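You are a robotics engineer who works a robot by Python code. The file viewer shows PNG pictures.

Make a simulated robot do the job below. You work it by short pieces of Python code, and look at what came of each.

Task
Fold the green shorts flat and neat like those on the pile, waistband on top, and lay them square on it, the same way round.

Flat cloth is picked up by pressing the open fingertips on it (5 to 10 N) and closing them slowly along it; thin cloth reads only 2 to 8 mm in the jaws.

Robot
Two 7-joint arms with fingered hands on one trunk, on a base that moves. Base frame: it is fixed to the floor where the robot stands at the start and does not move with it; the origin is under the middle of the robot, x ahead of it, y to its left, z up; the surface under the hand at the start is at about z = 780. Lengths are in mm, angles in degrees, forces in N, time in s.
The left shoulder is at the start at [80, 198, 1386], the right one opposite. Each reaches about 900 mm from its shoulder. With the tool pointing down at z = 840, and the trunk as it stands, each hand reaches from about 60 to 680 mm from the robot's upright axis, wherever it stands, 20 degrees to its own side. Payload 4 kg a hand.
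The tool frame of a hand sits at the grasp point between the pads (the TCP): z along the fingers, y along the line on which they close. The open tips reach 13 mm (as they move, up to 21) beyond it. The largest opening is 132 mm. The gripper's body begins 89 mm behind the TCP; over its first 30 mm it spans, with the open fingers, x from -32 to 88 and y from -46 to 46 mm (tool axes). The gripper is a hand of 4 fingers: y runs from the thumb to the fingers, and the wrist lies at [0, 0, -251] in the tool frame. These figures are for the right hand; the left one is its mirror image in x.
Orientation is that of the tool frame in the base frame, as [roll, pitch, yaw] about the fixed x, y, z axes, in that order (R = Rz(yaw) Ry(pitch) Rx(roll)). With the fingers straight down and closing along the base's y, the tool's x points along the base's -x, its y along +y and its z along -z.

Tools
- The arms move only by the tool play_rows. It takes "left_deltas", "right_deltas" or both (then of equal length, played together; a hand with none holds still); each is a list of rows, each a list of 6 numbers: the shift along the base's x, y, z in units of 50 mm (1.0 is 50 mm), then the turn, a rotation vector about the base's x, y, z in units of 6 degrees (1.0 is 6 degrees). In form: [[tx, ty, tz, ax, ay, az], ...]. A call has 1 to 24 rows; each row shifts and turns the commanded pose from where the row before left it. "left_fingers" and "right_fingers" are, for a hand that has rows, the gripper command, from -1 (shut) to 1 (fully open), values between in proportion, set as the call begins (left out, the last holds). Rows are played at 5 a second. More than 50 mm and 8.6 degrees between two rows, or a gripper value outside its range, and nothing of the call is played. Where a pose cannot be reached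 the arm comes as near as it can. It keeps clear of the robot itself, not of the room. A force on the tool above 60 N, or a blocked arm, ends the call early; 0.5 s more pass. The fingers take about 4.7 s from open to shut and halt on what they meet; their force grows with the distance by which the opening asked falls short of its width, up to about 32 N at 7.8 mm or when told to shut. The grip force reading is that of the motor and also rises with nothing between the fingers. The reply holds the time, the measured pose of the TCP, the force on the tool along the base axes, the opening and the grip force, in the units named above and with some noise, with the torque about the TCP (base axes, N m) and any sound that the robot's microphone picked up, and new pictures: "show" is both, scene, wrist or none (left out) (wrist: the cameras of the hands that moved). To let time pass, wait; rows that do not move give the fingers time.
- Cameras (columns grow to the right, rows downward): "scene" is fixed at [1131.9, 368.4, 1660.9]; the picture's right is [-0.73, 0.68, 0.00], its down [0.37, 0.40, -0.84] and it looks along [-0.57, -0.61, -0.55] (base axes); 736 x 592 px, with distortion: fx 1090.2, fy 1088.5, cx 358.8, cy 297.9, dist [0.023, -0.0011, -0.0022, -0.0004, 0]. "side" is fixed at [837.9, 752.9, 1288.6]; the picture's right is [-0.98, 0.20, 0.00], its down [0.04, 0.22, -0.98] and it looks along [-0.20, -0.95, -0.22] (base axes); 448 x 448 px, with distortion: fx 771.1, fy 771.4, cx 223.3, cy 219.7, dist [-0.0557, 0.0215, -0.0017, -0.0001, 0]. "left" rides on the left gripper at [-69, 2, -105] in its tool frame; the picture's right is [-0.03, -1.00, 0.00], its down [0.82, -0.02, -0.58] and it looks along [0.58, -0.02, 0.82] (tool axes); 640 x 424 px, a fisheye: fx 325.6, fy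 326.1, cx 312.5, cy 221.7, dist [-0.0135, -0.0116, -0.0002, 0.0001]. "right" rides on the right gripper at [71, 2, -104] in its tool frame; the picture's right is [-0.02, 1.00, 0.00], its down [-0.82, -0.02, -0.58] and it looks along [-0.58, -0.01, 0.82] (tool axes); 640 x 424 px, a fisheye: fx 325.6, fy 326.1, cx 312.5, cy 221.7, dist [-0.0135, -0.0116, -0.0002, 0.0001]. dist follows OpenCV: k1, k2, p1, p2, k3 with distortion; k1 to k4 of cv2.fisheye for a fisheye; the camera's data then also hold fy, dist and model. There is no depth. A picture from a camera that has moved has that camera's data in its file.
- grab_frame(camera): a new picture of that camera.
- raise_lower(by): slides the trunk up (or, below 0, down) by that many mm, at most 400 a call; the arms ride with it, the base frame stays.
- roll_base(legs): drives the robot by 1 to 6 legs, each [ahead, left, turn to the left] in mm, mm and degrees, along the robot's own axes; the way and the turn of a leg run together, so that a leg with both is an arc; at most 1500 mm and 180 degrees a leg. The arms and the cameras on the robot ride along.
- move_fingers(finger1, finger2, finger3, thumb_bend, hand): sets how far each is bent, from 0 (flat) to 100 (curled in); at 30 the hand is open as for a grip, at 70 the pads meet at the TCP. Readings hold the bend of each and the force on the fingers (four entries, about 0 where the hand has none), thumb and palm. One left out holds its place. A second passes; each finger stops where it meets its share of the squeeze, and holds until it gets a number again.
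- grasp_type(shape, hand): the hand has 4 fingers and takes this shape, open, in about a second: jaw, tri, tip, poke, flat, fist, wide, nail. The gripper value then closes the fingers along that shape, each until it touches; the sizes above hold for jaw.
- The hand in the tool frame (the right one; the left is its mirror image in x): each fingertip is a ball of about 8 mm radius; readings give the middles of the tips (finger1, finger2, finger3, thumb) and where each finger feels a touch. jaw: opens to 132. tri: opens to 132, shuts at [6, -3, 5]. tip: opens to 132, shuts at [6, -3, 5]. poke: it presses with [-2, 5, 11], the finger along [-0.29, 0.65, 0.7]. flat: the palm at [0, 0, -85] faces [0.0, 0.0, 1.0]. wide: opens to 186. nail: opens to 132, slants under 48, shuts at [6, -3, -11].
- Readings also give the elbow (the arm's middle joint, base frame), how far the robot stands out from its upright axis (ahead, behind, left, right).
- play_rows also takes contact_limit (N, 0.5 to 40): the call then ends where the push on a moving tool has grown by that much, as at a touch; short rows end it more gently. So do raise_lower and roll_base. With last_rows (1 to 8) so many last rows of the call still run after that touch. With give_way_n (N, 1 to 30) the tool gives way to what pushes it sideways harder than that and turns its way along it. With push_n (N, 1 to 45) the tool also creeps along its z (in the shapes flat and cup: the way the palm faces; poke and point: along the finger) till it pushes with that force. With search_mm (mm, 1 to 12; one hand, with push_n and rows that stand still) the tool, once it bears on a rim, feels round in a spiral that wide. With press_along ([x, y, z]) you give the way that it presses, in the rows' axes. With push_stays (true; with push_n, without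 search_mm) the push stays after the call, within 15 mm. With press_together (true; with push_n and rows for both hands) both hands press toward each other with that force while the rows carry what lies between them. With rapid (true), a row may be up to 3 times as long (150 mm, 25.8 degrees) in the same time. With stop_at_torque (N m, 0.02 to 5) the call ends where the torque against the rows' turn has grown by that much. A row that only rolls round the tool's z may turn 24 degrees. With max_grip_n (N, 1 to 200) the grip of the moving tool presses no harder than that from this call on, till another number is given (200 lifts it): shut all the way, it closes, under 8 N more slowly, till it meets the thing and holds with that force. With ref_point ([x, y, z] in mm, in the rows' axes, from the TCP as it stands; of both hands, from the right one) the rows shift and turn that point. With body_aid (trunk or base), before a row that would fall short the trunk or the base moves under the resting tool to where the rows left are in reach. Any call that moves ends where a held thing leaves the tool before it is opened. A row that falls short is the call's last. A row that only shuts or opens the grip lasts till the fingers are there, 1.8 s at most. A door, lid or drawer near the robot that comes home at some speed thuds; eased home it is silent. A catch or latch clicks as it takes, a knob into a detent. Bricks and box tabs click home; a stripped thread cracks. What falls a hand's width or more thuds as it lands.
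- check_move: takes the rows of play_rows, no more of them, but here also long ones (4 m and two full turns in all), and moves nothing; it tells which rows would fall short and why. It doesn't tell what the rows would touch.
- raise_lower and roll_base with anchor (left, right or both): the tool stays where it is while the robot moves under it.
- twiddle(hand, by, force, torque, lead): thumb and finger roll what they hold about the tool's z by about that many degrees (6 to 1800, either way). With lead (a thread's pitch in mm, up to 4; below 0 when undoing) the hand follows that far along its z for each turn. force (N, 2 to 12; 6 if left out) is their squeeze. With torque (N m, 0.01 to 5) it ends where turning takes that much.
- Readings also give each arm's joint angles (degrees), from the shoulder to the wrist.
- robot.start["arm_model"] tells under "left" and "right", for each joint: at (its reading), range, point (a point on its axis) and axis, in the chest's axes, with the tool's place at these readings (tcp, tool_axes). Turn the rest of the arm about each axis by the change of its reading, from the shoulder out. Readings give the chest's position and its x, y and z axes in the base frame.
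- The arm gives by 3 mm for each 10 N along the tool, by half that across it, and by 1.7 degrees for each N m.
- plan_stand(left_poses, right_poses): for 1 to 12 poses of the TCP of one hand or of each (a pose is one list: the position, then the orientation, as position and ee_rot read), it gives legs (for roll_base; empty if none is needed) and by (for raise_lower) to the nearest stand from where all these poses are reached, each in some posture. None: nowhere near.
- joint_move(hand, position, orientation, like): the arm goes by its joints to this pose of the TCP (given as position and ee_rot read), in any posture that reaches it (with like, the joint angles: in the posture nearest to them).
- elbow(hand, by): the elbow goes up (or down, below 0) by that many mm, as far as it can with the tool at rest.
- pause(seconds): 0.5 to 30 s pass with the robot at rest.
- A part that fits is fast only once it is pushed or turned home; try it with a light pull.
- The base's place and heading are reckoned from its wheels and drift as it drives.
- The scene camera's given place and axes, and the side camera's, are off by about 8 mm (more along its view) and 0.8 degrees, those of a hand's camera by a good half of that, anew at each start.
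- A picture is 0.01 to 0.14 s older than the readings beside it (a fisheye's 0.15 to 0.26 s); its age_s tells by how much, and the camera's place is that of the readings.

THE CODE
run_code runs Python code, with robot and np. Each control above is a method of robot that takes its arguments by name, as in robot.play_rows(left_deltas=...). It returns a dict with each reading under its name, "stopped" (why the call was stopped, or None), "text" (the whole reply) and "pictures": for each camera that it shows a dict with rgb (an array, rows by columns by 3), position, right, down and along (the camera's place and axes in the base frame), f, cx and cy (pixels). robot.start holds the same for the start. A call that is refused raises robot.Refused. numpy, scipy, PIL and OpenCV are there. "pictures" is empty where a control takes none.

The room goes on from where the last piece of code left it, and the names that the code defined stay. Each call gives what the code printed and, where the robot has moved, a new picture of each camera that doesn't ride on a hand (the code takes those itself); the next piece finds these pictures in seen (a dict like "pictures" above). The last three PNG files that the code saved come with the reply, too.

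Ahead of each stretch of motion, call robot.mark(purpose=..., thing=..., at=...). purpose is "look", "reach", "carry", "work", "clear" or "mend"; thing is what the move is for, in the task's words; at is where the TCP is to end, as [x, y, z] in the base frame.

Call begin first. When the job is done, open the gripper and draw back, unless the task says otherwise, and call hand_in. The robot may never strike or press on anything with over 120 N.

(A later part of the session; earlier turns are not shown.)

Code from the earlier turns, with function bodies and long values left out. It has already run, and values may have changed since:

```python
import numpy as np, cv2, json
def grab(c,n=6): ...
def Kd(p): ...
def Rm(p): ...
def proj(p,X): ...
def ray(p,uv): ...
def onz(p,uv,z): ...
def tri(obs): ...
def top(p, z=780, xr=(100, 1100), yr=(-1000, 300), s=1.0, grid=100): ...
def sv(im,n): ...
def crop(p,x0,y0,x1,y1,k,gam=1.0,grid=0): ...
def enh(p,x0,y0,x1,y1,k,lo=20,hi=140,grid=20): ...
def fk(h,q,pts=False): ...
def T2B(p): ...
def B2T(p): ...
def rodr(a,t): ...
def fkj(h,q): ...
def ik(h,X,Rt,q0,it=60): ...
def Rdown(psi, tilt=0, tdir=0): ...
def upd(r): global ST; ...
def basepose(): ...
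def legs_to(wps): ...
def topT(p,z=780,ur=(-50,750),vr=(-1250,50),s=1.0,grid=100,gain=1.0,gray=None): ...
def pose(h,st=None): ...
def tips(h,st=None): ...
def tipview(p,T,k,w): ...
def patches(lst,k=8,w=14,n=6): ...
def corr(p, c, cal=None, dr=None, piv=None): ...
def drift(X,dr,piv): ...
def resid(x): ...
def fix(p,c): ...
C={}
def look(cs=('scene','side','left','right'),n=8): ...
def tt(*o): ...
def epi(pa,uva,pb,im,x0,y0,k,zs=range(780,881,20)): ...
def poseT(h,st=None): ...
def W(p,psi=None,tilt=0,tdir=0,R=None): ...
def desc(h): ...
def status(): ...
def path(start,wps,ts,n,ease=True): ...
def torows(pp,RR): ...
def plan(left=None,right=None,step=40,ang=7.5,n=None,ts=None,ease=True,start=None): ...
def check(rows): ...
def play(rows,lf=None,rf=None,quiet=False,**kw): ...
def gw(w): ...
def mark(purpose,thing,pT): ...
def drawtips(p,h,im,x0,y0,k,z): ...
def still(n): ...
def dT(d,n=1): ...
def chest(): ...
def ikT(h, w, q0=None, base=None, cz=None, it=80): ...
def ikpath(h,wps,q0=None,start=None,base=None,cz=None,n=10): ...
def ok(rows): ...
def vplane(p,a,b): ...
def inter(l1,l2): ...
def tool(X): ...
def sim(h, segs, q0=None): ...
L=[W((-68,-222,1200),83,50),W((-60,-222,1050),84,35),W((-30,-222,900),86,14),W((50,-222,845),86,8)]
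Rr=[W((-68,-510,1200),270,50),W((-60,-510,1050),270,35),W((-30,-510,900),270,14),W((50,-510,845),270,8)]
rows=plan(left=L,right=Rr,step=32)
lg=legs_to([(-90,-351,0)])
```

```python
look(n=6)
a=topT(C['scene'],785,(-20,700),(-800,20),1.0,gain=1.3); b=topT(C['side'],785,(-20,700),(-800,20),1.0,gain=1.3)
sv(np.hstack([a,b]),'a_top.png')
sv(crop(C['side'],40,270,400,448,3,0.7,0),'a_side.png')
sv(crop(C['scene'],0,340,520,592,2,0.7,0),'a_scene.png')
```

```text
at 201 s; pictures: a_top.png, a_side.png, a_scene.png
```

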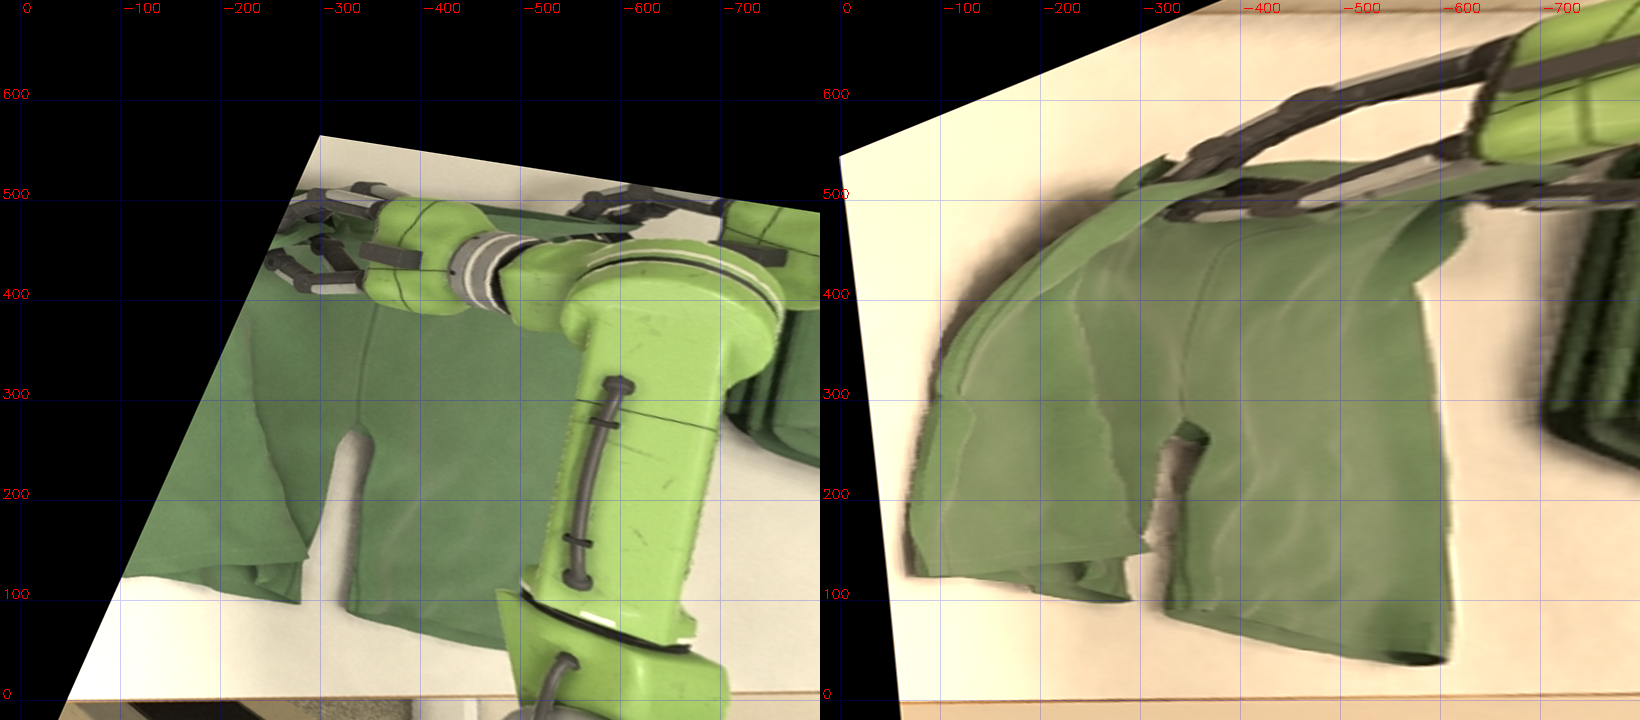

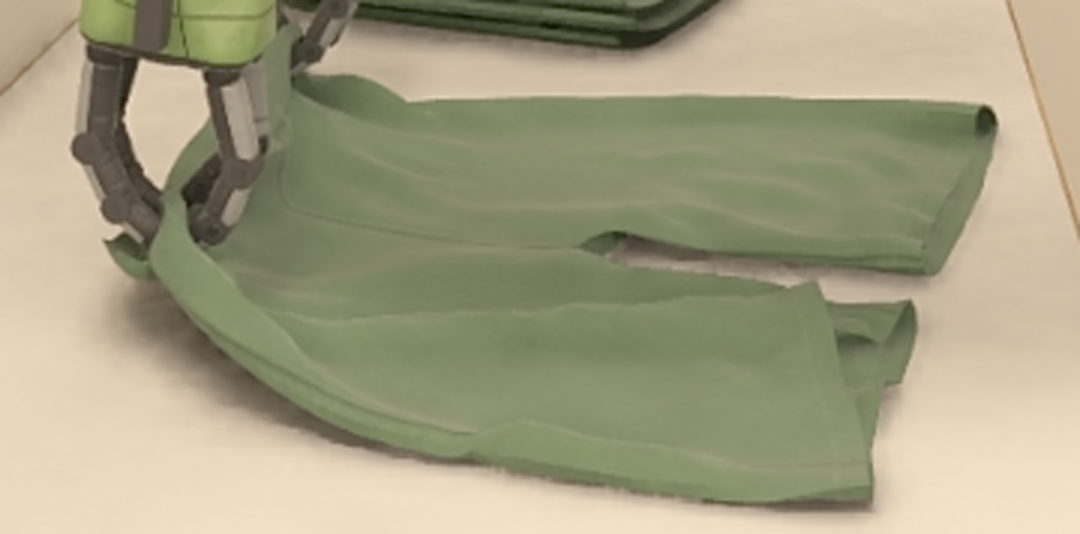

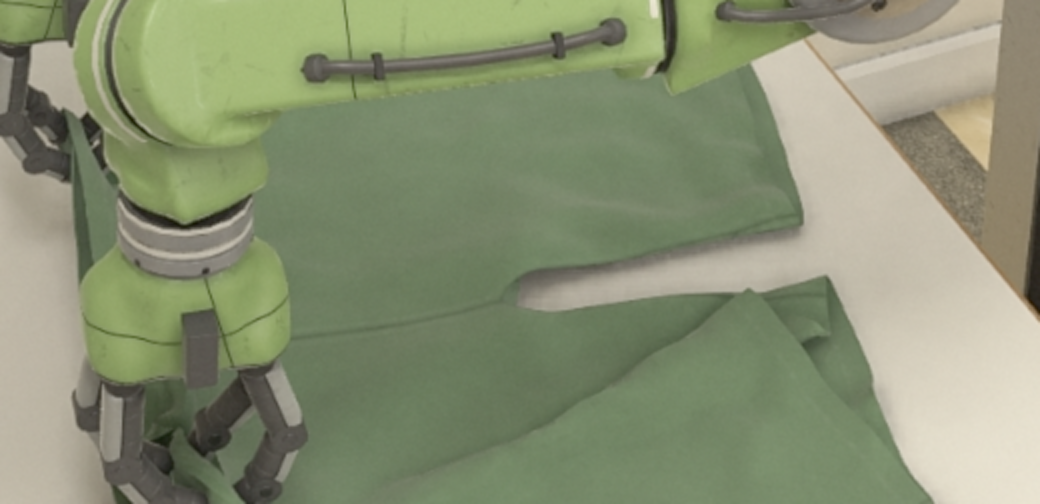

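```python
sv(crop(C['left'],180,0,460,320,3,0.6,0),'a_l.png')
sv(crop(C['right'],220,50,500,424,3,0.6,0),'a_r.png')
sv(crop(C['scene'],0,370,220,592,4,0.6,0),'a_scene.png')
```

```text
at 201 s; pictures: a_l.png, a_r.png, a_scene.png
```

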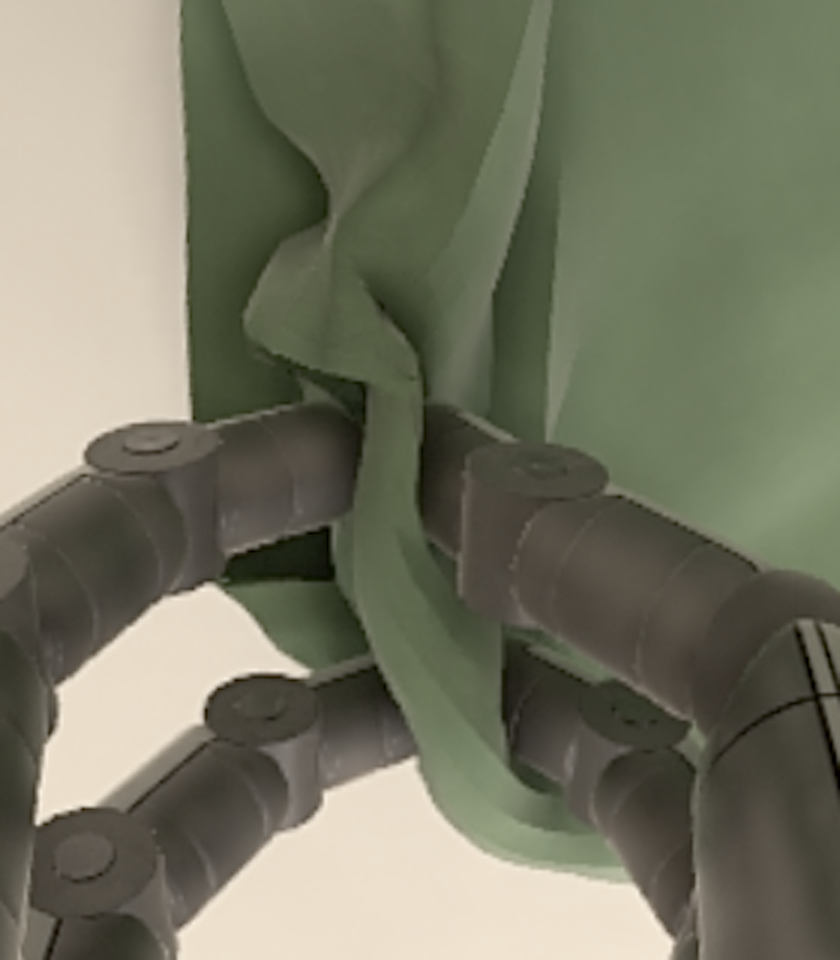

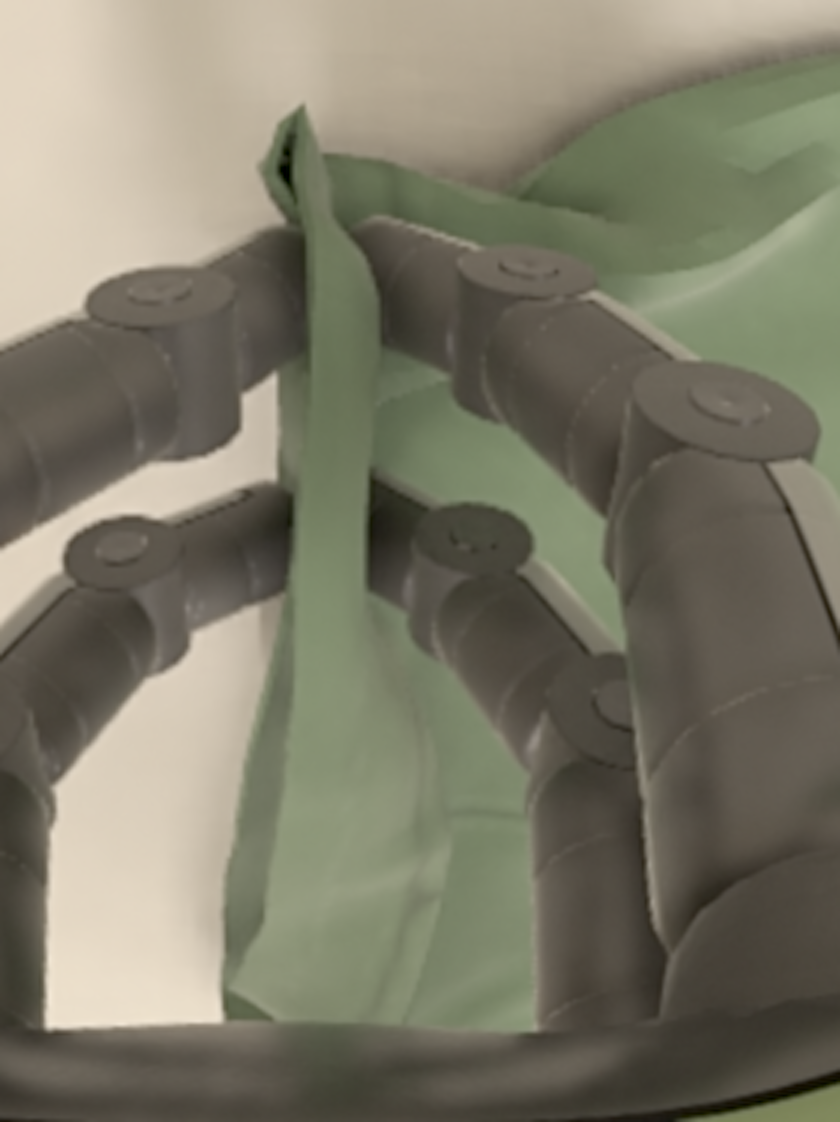

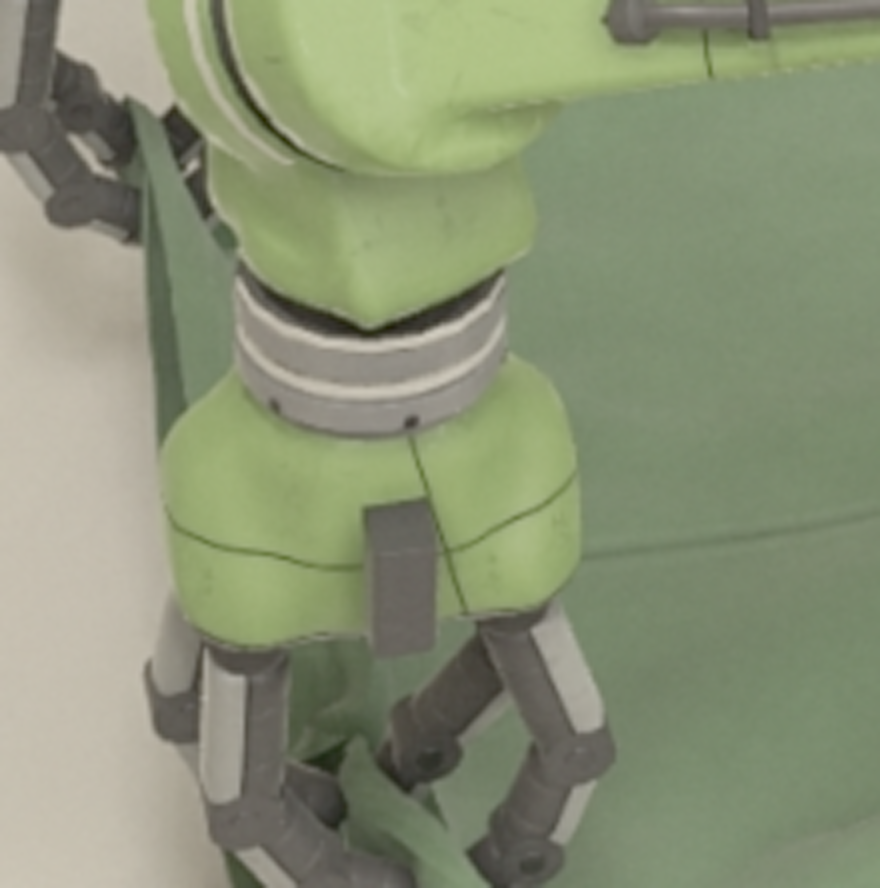

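```python
L=[W((512,-212,816),92,6)]; Rr=[W((524,-502,812),270,6)]
r1=plan(left=L,right=Rr,step=12); ok(r1)
L2=L+[W((548,-212,816),92,10),W((565,-212,850),92,15)]; R2=Rr+[W((560,-502,812),270,10),W((585,-502,835),270,15)]
r2=plan(left=L2,right=R2,step=12)
print(robot.check_move(left_deltas=r2['left'].tolist(),right_deltas=r2['right'].tolist())['text'])
for cz in (1420,1380,1340,1300):
    print(cz,ikT('left',L2[1],cz=cz),ikT('right',R2[1],cz=cz))
```

```text
6 rows; every row is in reach
every row is in reach
left fingertips at the last pose, as now bent (base frame): [[899.0, -393.0, 848.0], [896.0, -355.0, 847.0], [883.0, -351.0, 838.0], [885.0, -389.0, 842.0]]
right fingertips at the last pose, as now bent (base frame): [[810.0, -670.0, 823.0], [825.0, -636.0, 824.0], [835.0, -639.0, 832.0], [821.0, -674.0, 831.0]]
1420 (array([ -6.78506418,  44.30330418, -16.03383382,  48.33852077,
       156.41028176,  78.82974228, 166.39180285]), np.float64(0.08555937462698306), np.float64(0.00482738217288209)) (array([ -4.78855429,  38.99170968,   5.50383664,  26.01134086,
       159.32010397,  71.22932685, -14.07842885]), np.float64(0.38806394354143525), np.float64(0.017784502776055717))
1380 (array([ -6.78955856,  39.5301881 , -12.99021305,  60.26890388,
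       151.54674214,  91.78958451, 161.22645767]), np.float64(0.3659680533835192), np.float64(0.025717913724274226)) (array([ -4.78463185,  29.93792435,  16.19977434,  34.50704836,
       154.9047694 ,  83.86874169, -18.74777683]), np.float64(0.01777482111966706), np.float64(0.0012537730432171969))
1340 (array([ -6.79106873,  37.21231185, -10.25410701,  68.01465849,
       146.86751278, 102.63790949, 156.36393504]), np.float64(0.3657702077346048), np.float64(0.018993601388288275)) (array([ -4.78047344,  25.17455713,  23.3831955 ,  39.76600681,
       151.03083023,  93.7464377 , -22.78101586]), np.float64(0.009092392266912261), np.float64(0.0006024094112920667))
1300 (array([ -6.79426486,  36.30970213,  -7.76098274,  73.57357915,
       141.95233666, 112.66121223, 151.3120045 ]), np.float64(0.01577907426166579), np.float64(0.0008914189292176385)) (array([ -4.77633878,  22.37007888,  29.33529138,  43.17053459,
       147.22495501, 102.48169912, -26.70465711]), np.float64(0.021534924619752864), np.float64(0.0012820550316721524))
at 201 s; pictures: scene, side
```

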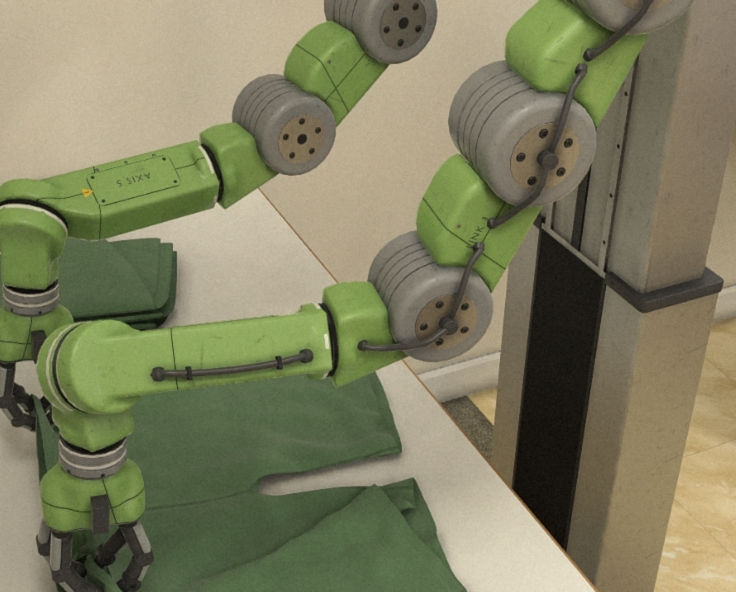

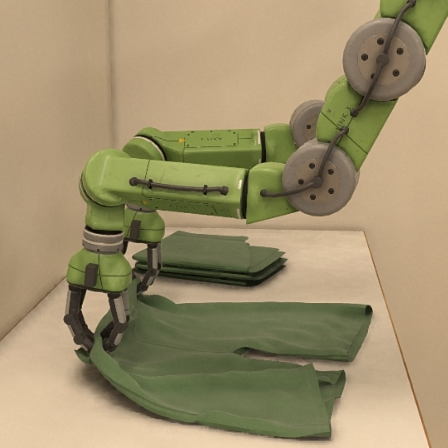

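```python
L=[W((512,-213,817),87,6)]; Rr=[W((524,-502,812),270,6)]
r1=plan(left=L,right=Rr,step=12); ok(r1)
mark('work','green shorts',(518,-358,814))
play(r1,quiet=True)
mark('clear','green shorts',(555,-358,814))
r2=plan(left=[W((545,-213,817),86,9)],right=[W((560,-502,812),270,9)],n=12); ok(r2)
play(r2,lf=gw(70),rf=gw(70))
look(['left','right'],2)
sv(np.vstack([C['left']['rgb'],C['right']['rgb']]),'a_w.png')
```

```text
6 rows; every row is in reach
left joints allow a turn about the tool's z of: [330.0, -10.0]
right joints allow a turn about the tool's z of: [190.0, -160.0]
12 rows; every row is in reach
left joints allow a turn about the tool's z of: [330.0, -10.0]
right joints allow a turn about the tool's z of: [180.0, -160.0]
t 206.0 stopped None base [ -86. -352.] 0.5 chest z 1420.3
left T[545.6, -212.8, 816.4] x=[0.07, 1.0, 0.01] z=[0.15, -0.0, -0.99] w=69.8 gf=0.0 F=[-0.7, 1.2, 1.3] ff=[0.0, 0.0, 0.0, 0.0, 0.0, 0.0] q=[-7, 43, -14, 49, 156, 82, 159]
right T[559.6, -502.4, 812.6] x=[-0.0, -1.0, -0.0] z=[0.15, 0.0, -0.99] w=70.1 gf=0.0 F=[-0.5, 1.2, -0.3] ff=[0.0, 0.1, 0.0, 0.0, 0.0, 0.0] q=[-5, 38, 6, 27, 159, 74, -15]
at 206 s; pictures: scene, side, a_w.png
```

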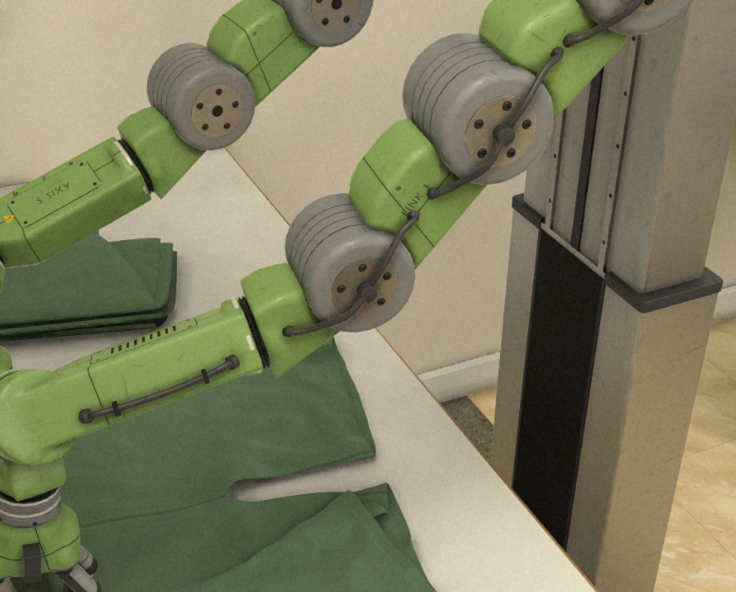

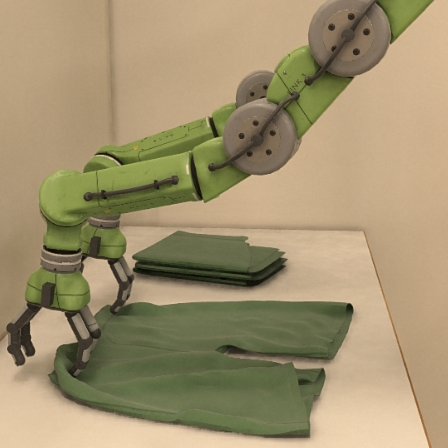

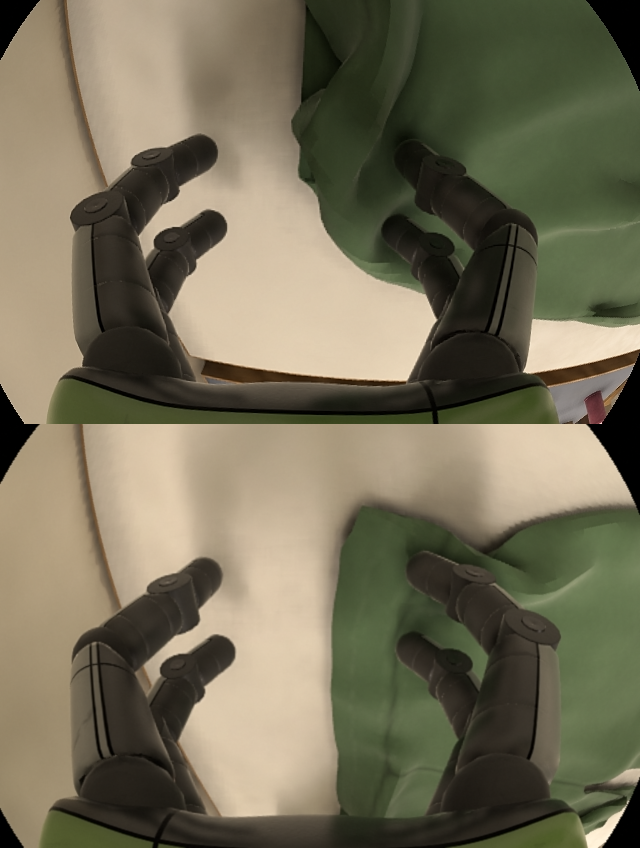

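```python
look(n=6)
sv(crop(C['left'],250,0,640,340,3,0.55,0),'a_l.png')
sv(enh(C['left'],250,0,640,340,3,20,110),'a_l2.png')
sv(crop(C['side'],20,270,380,448,3,0.7,0),'a_side.png')
```

```text
at 206 s; pictures: a_l.png, a_l2.png, a_side.png
```

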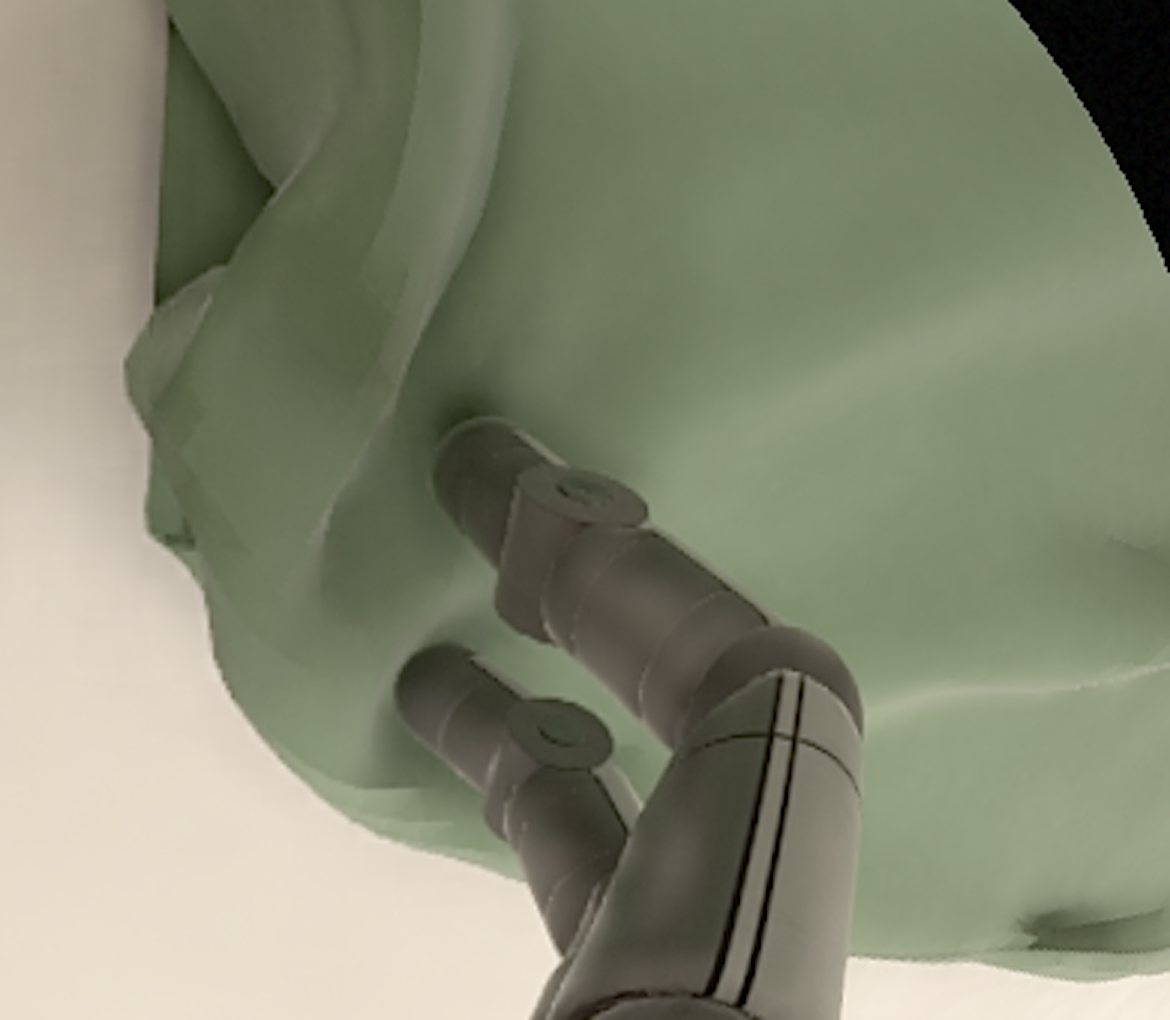

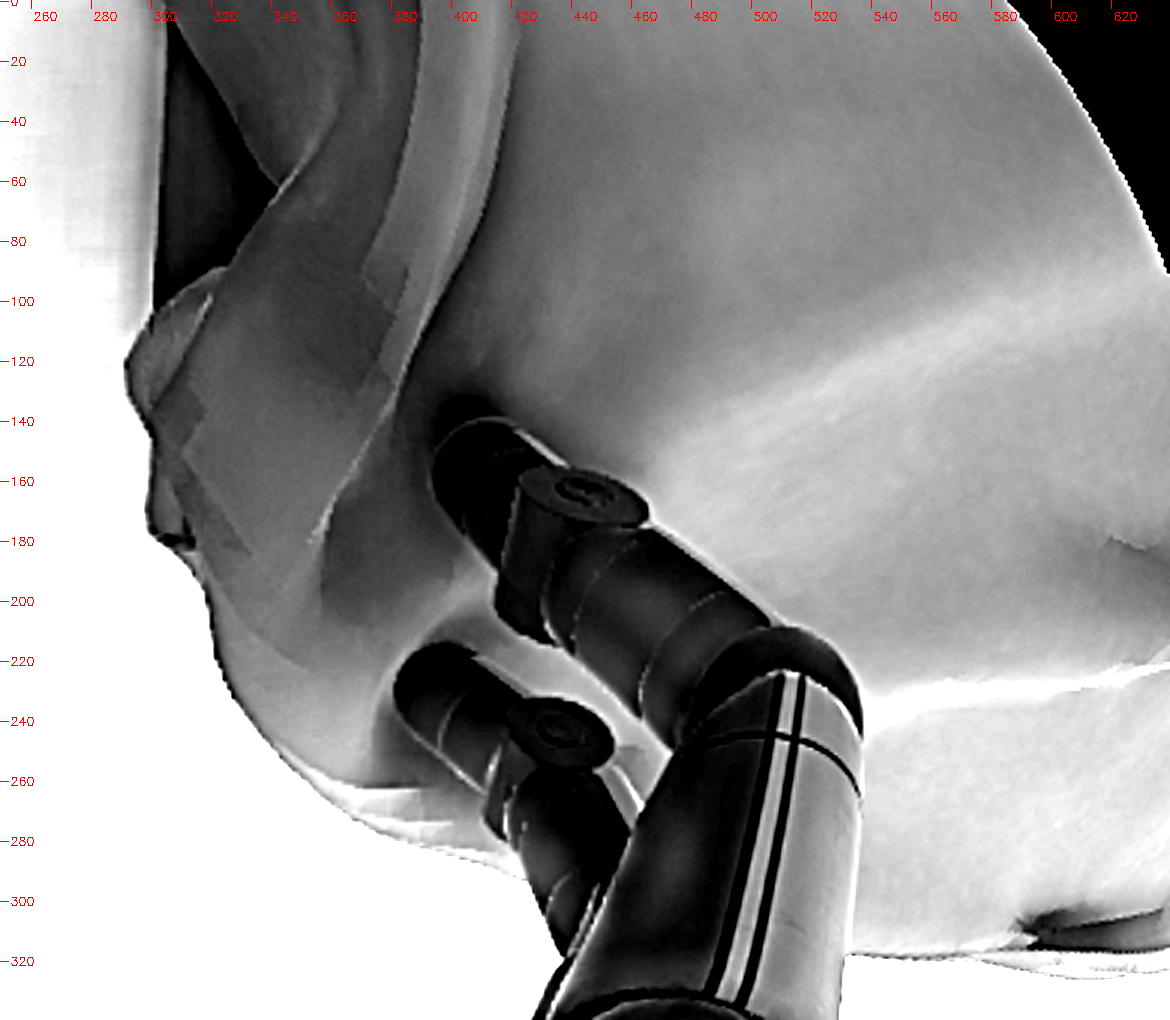

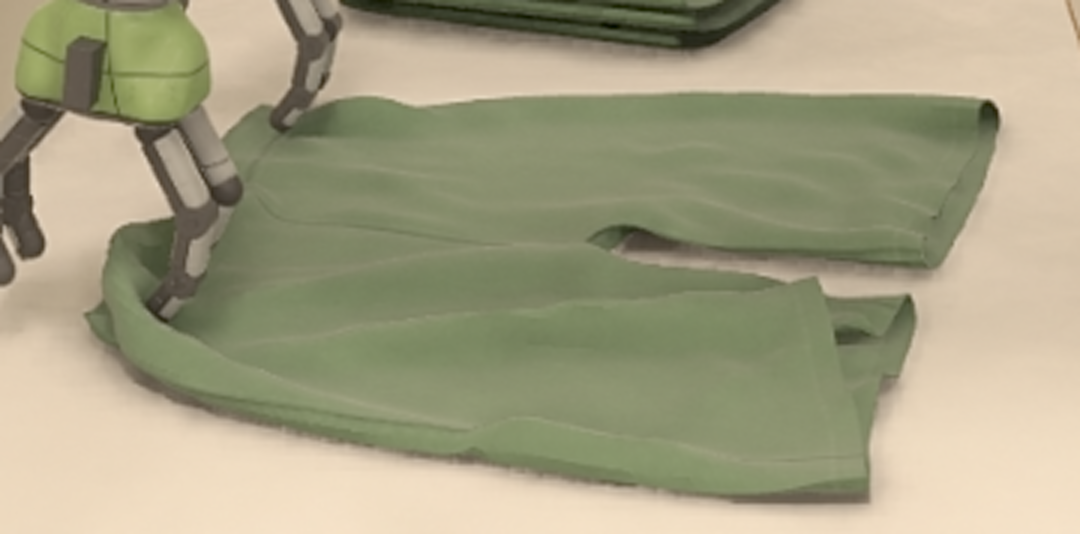

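```python
L=[W((540,-213,865),82,9),W((440,-170,930),10,8)]
Rr=[W((560,-502,860),268,9),W((490,-450,935),240,8)]
rows=plan(left=L,right=Rr,step=35); ok(rows)
mark('clear','green shorts',(465,-310,930))
play(rows)
look(n=6)
sv(np.vstack([crop(C['left'],0,0,640,424,1.5,0.7),crop(C['right'],0,0,640,424,1.5,0.7)]),'a_w.png')
```

```text
13 rows; every row is in reach
left joints allow a turn about the tool's z of: [230.0, -110.0]
right joints allow a turn about the tool's z of: [170.0, -180.0]
t 209.7 stopped None base [ -86. -352.] 0.5 chest z 1420.3
left T[439.4, -170.4, 929.7] x=[0.97, 0.18, 0.14] z=[0.14, -0.0, -0.99] w=69.8 gf=0.2 F=[0.7, -0.9, 0.4] ff=[0.0, 0.1, 0.0, 0.0, 0.1, 0.0] q=[-2, 12, 4, 96, 133, 129, 56]
right T[490.6, -449.2, 935.1] x=[-0.5, -0.87, -0.07] z=[0.14, -0.0, -0.99] w=70.1 gf=0.0 F=[-0.1, 1.0, -0.4] ff=[0.0, 0.1, 0.0, 0.0, 0.0, 0.0] q=[-12, 7, 38, 57, 140, 115, 4]
at 210 s; pictures: scene, side, a_w.png
```

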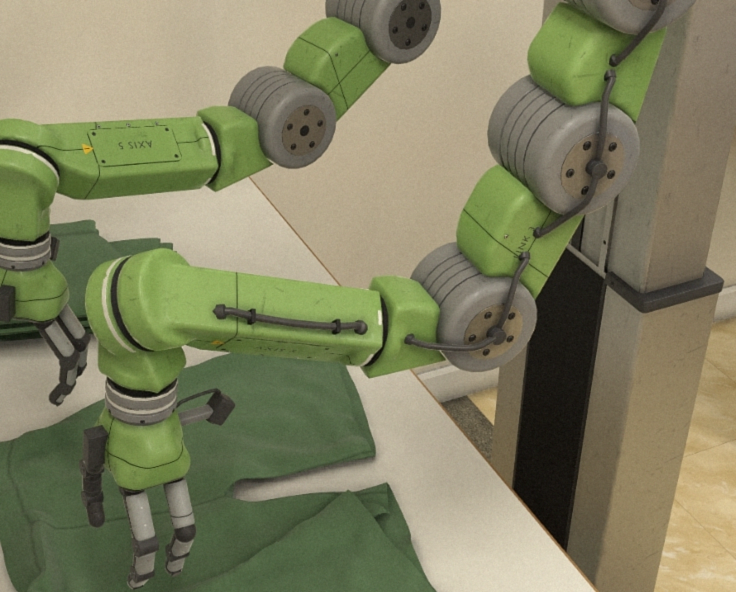

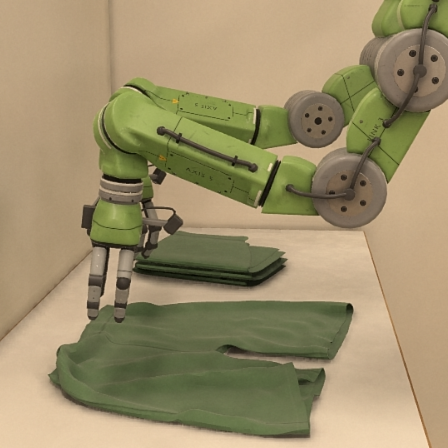

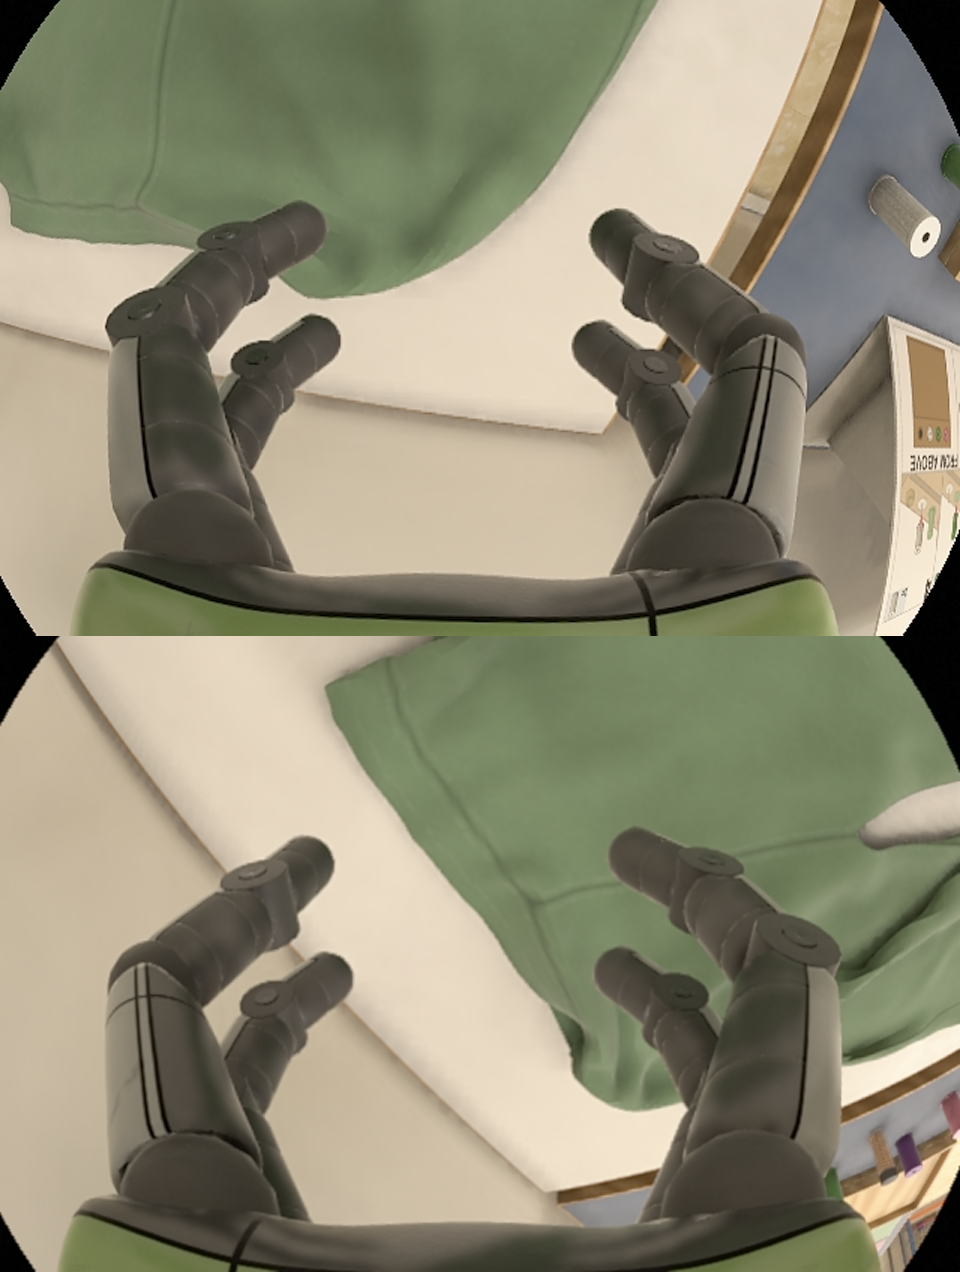

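```python
a=topT(C['left'],788,(300,640),(-460,-60),2.0,grid=50,gray=(40,150)); b=topT(C['right'],788,(300,640),(-600,-120),2.0,grid=50,gray=(40,150))
sv(np.hstack([a,b]),'a_top.png')
sv(np.hstack([enh(C['side'],30,300,190,420,6,50,160),cv2.resize(enh(C['scene'],0,440,160,592,5,40,130),(758,720))]),'a_side.png')
sv(np.hstack([enh(C['right'],330,190,500,330,5,40,150),enh(C['left'],100,80,300,220,5,40,150)]),'a_r.png')
```

```text
at 210 s; pictures: a_top.png, a_side.png, a_r.png
```

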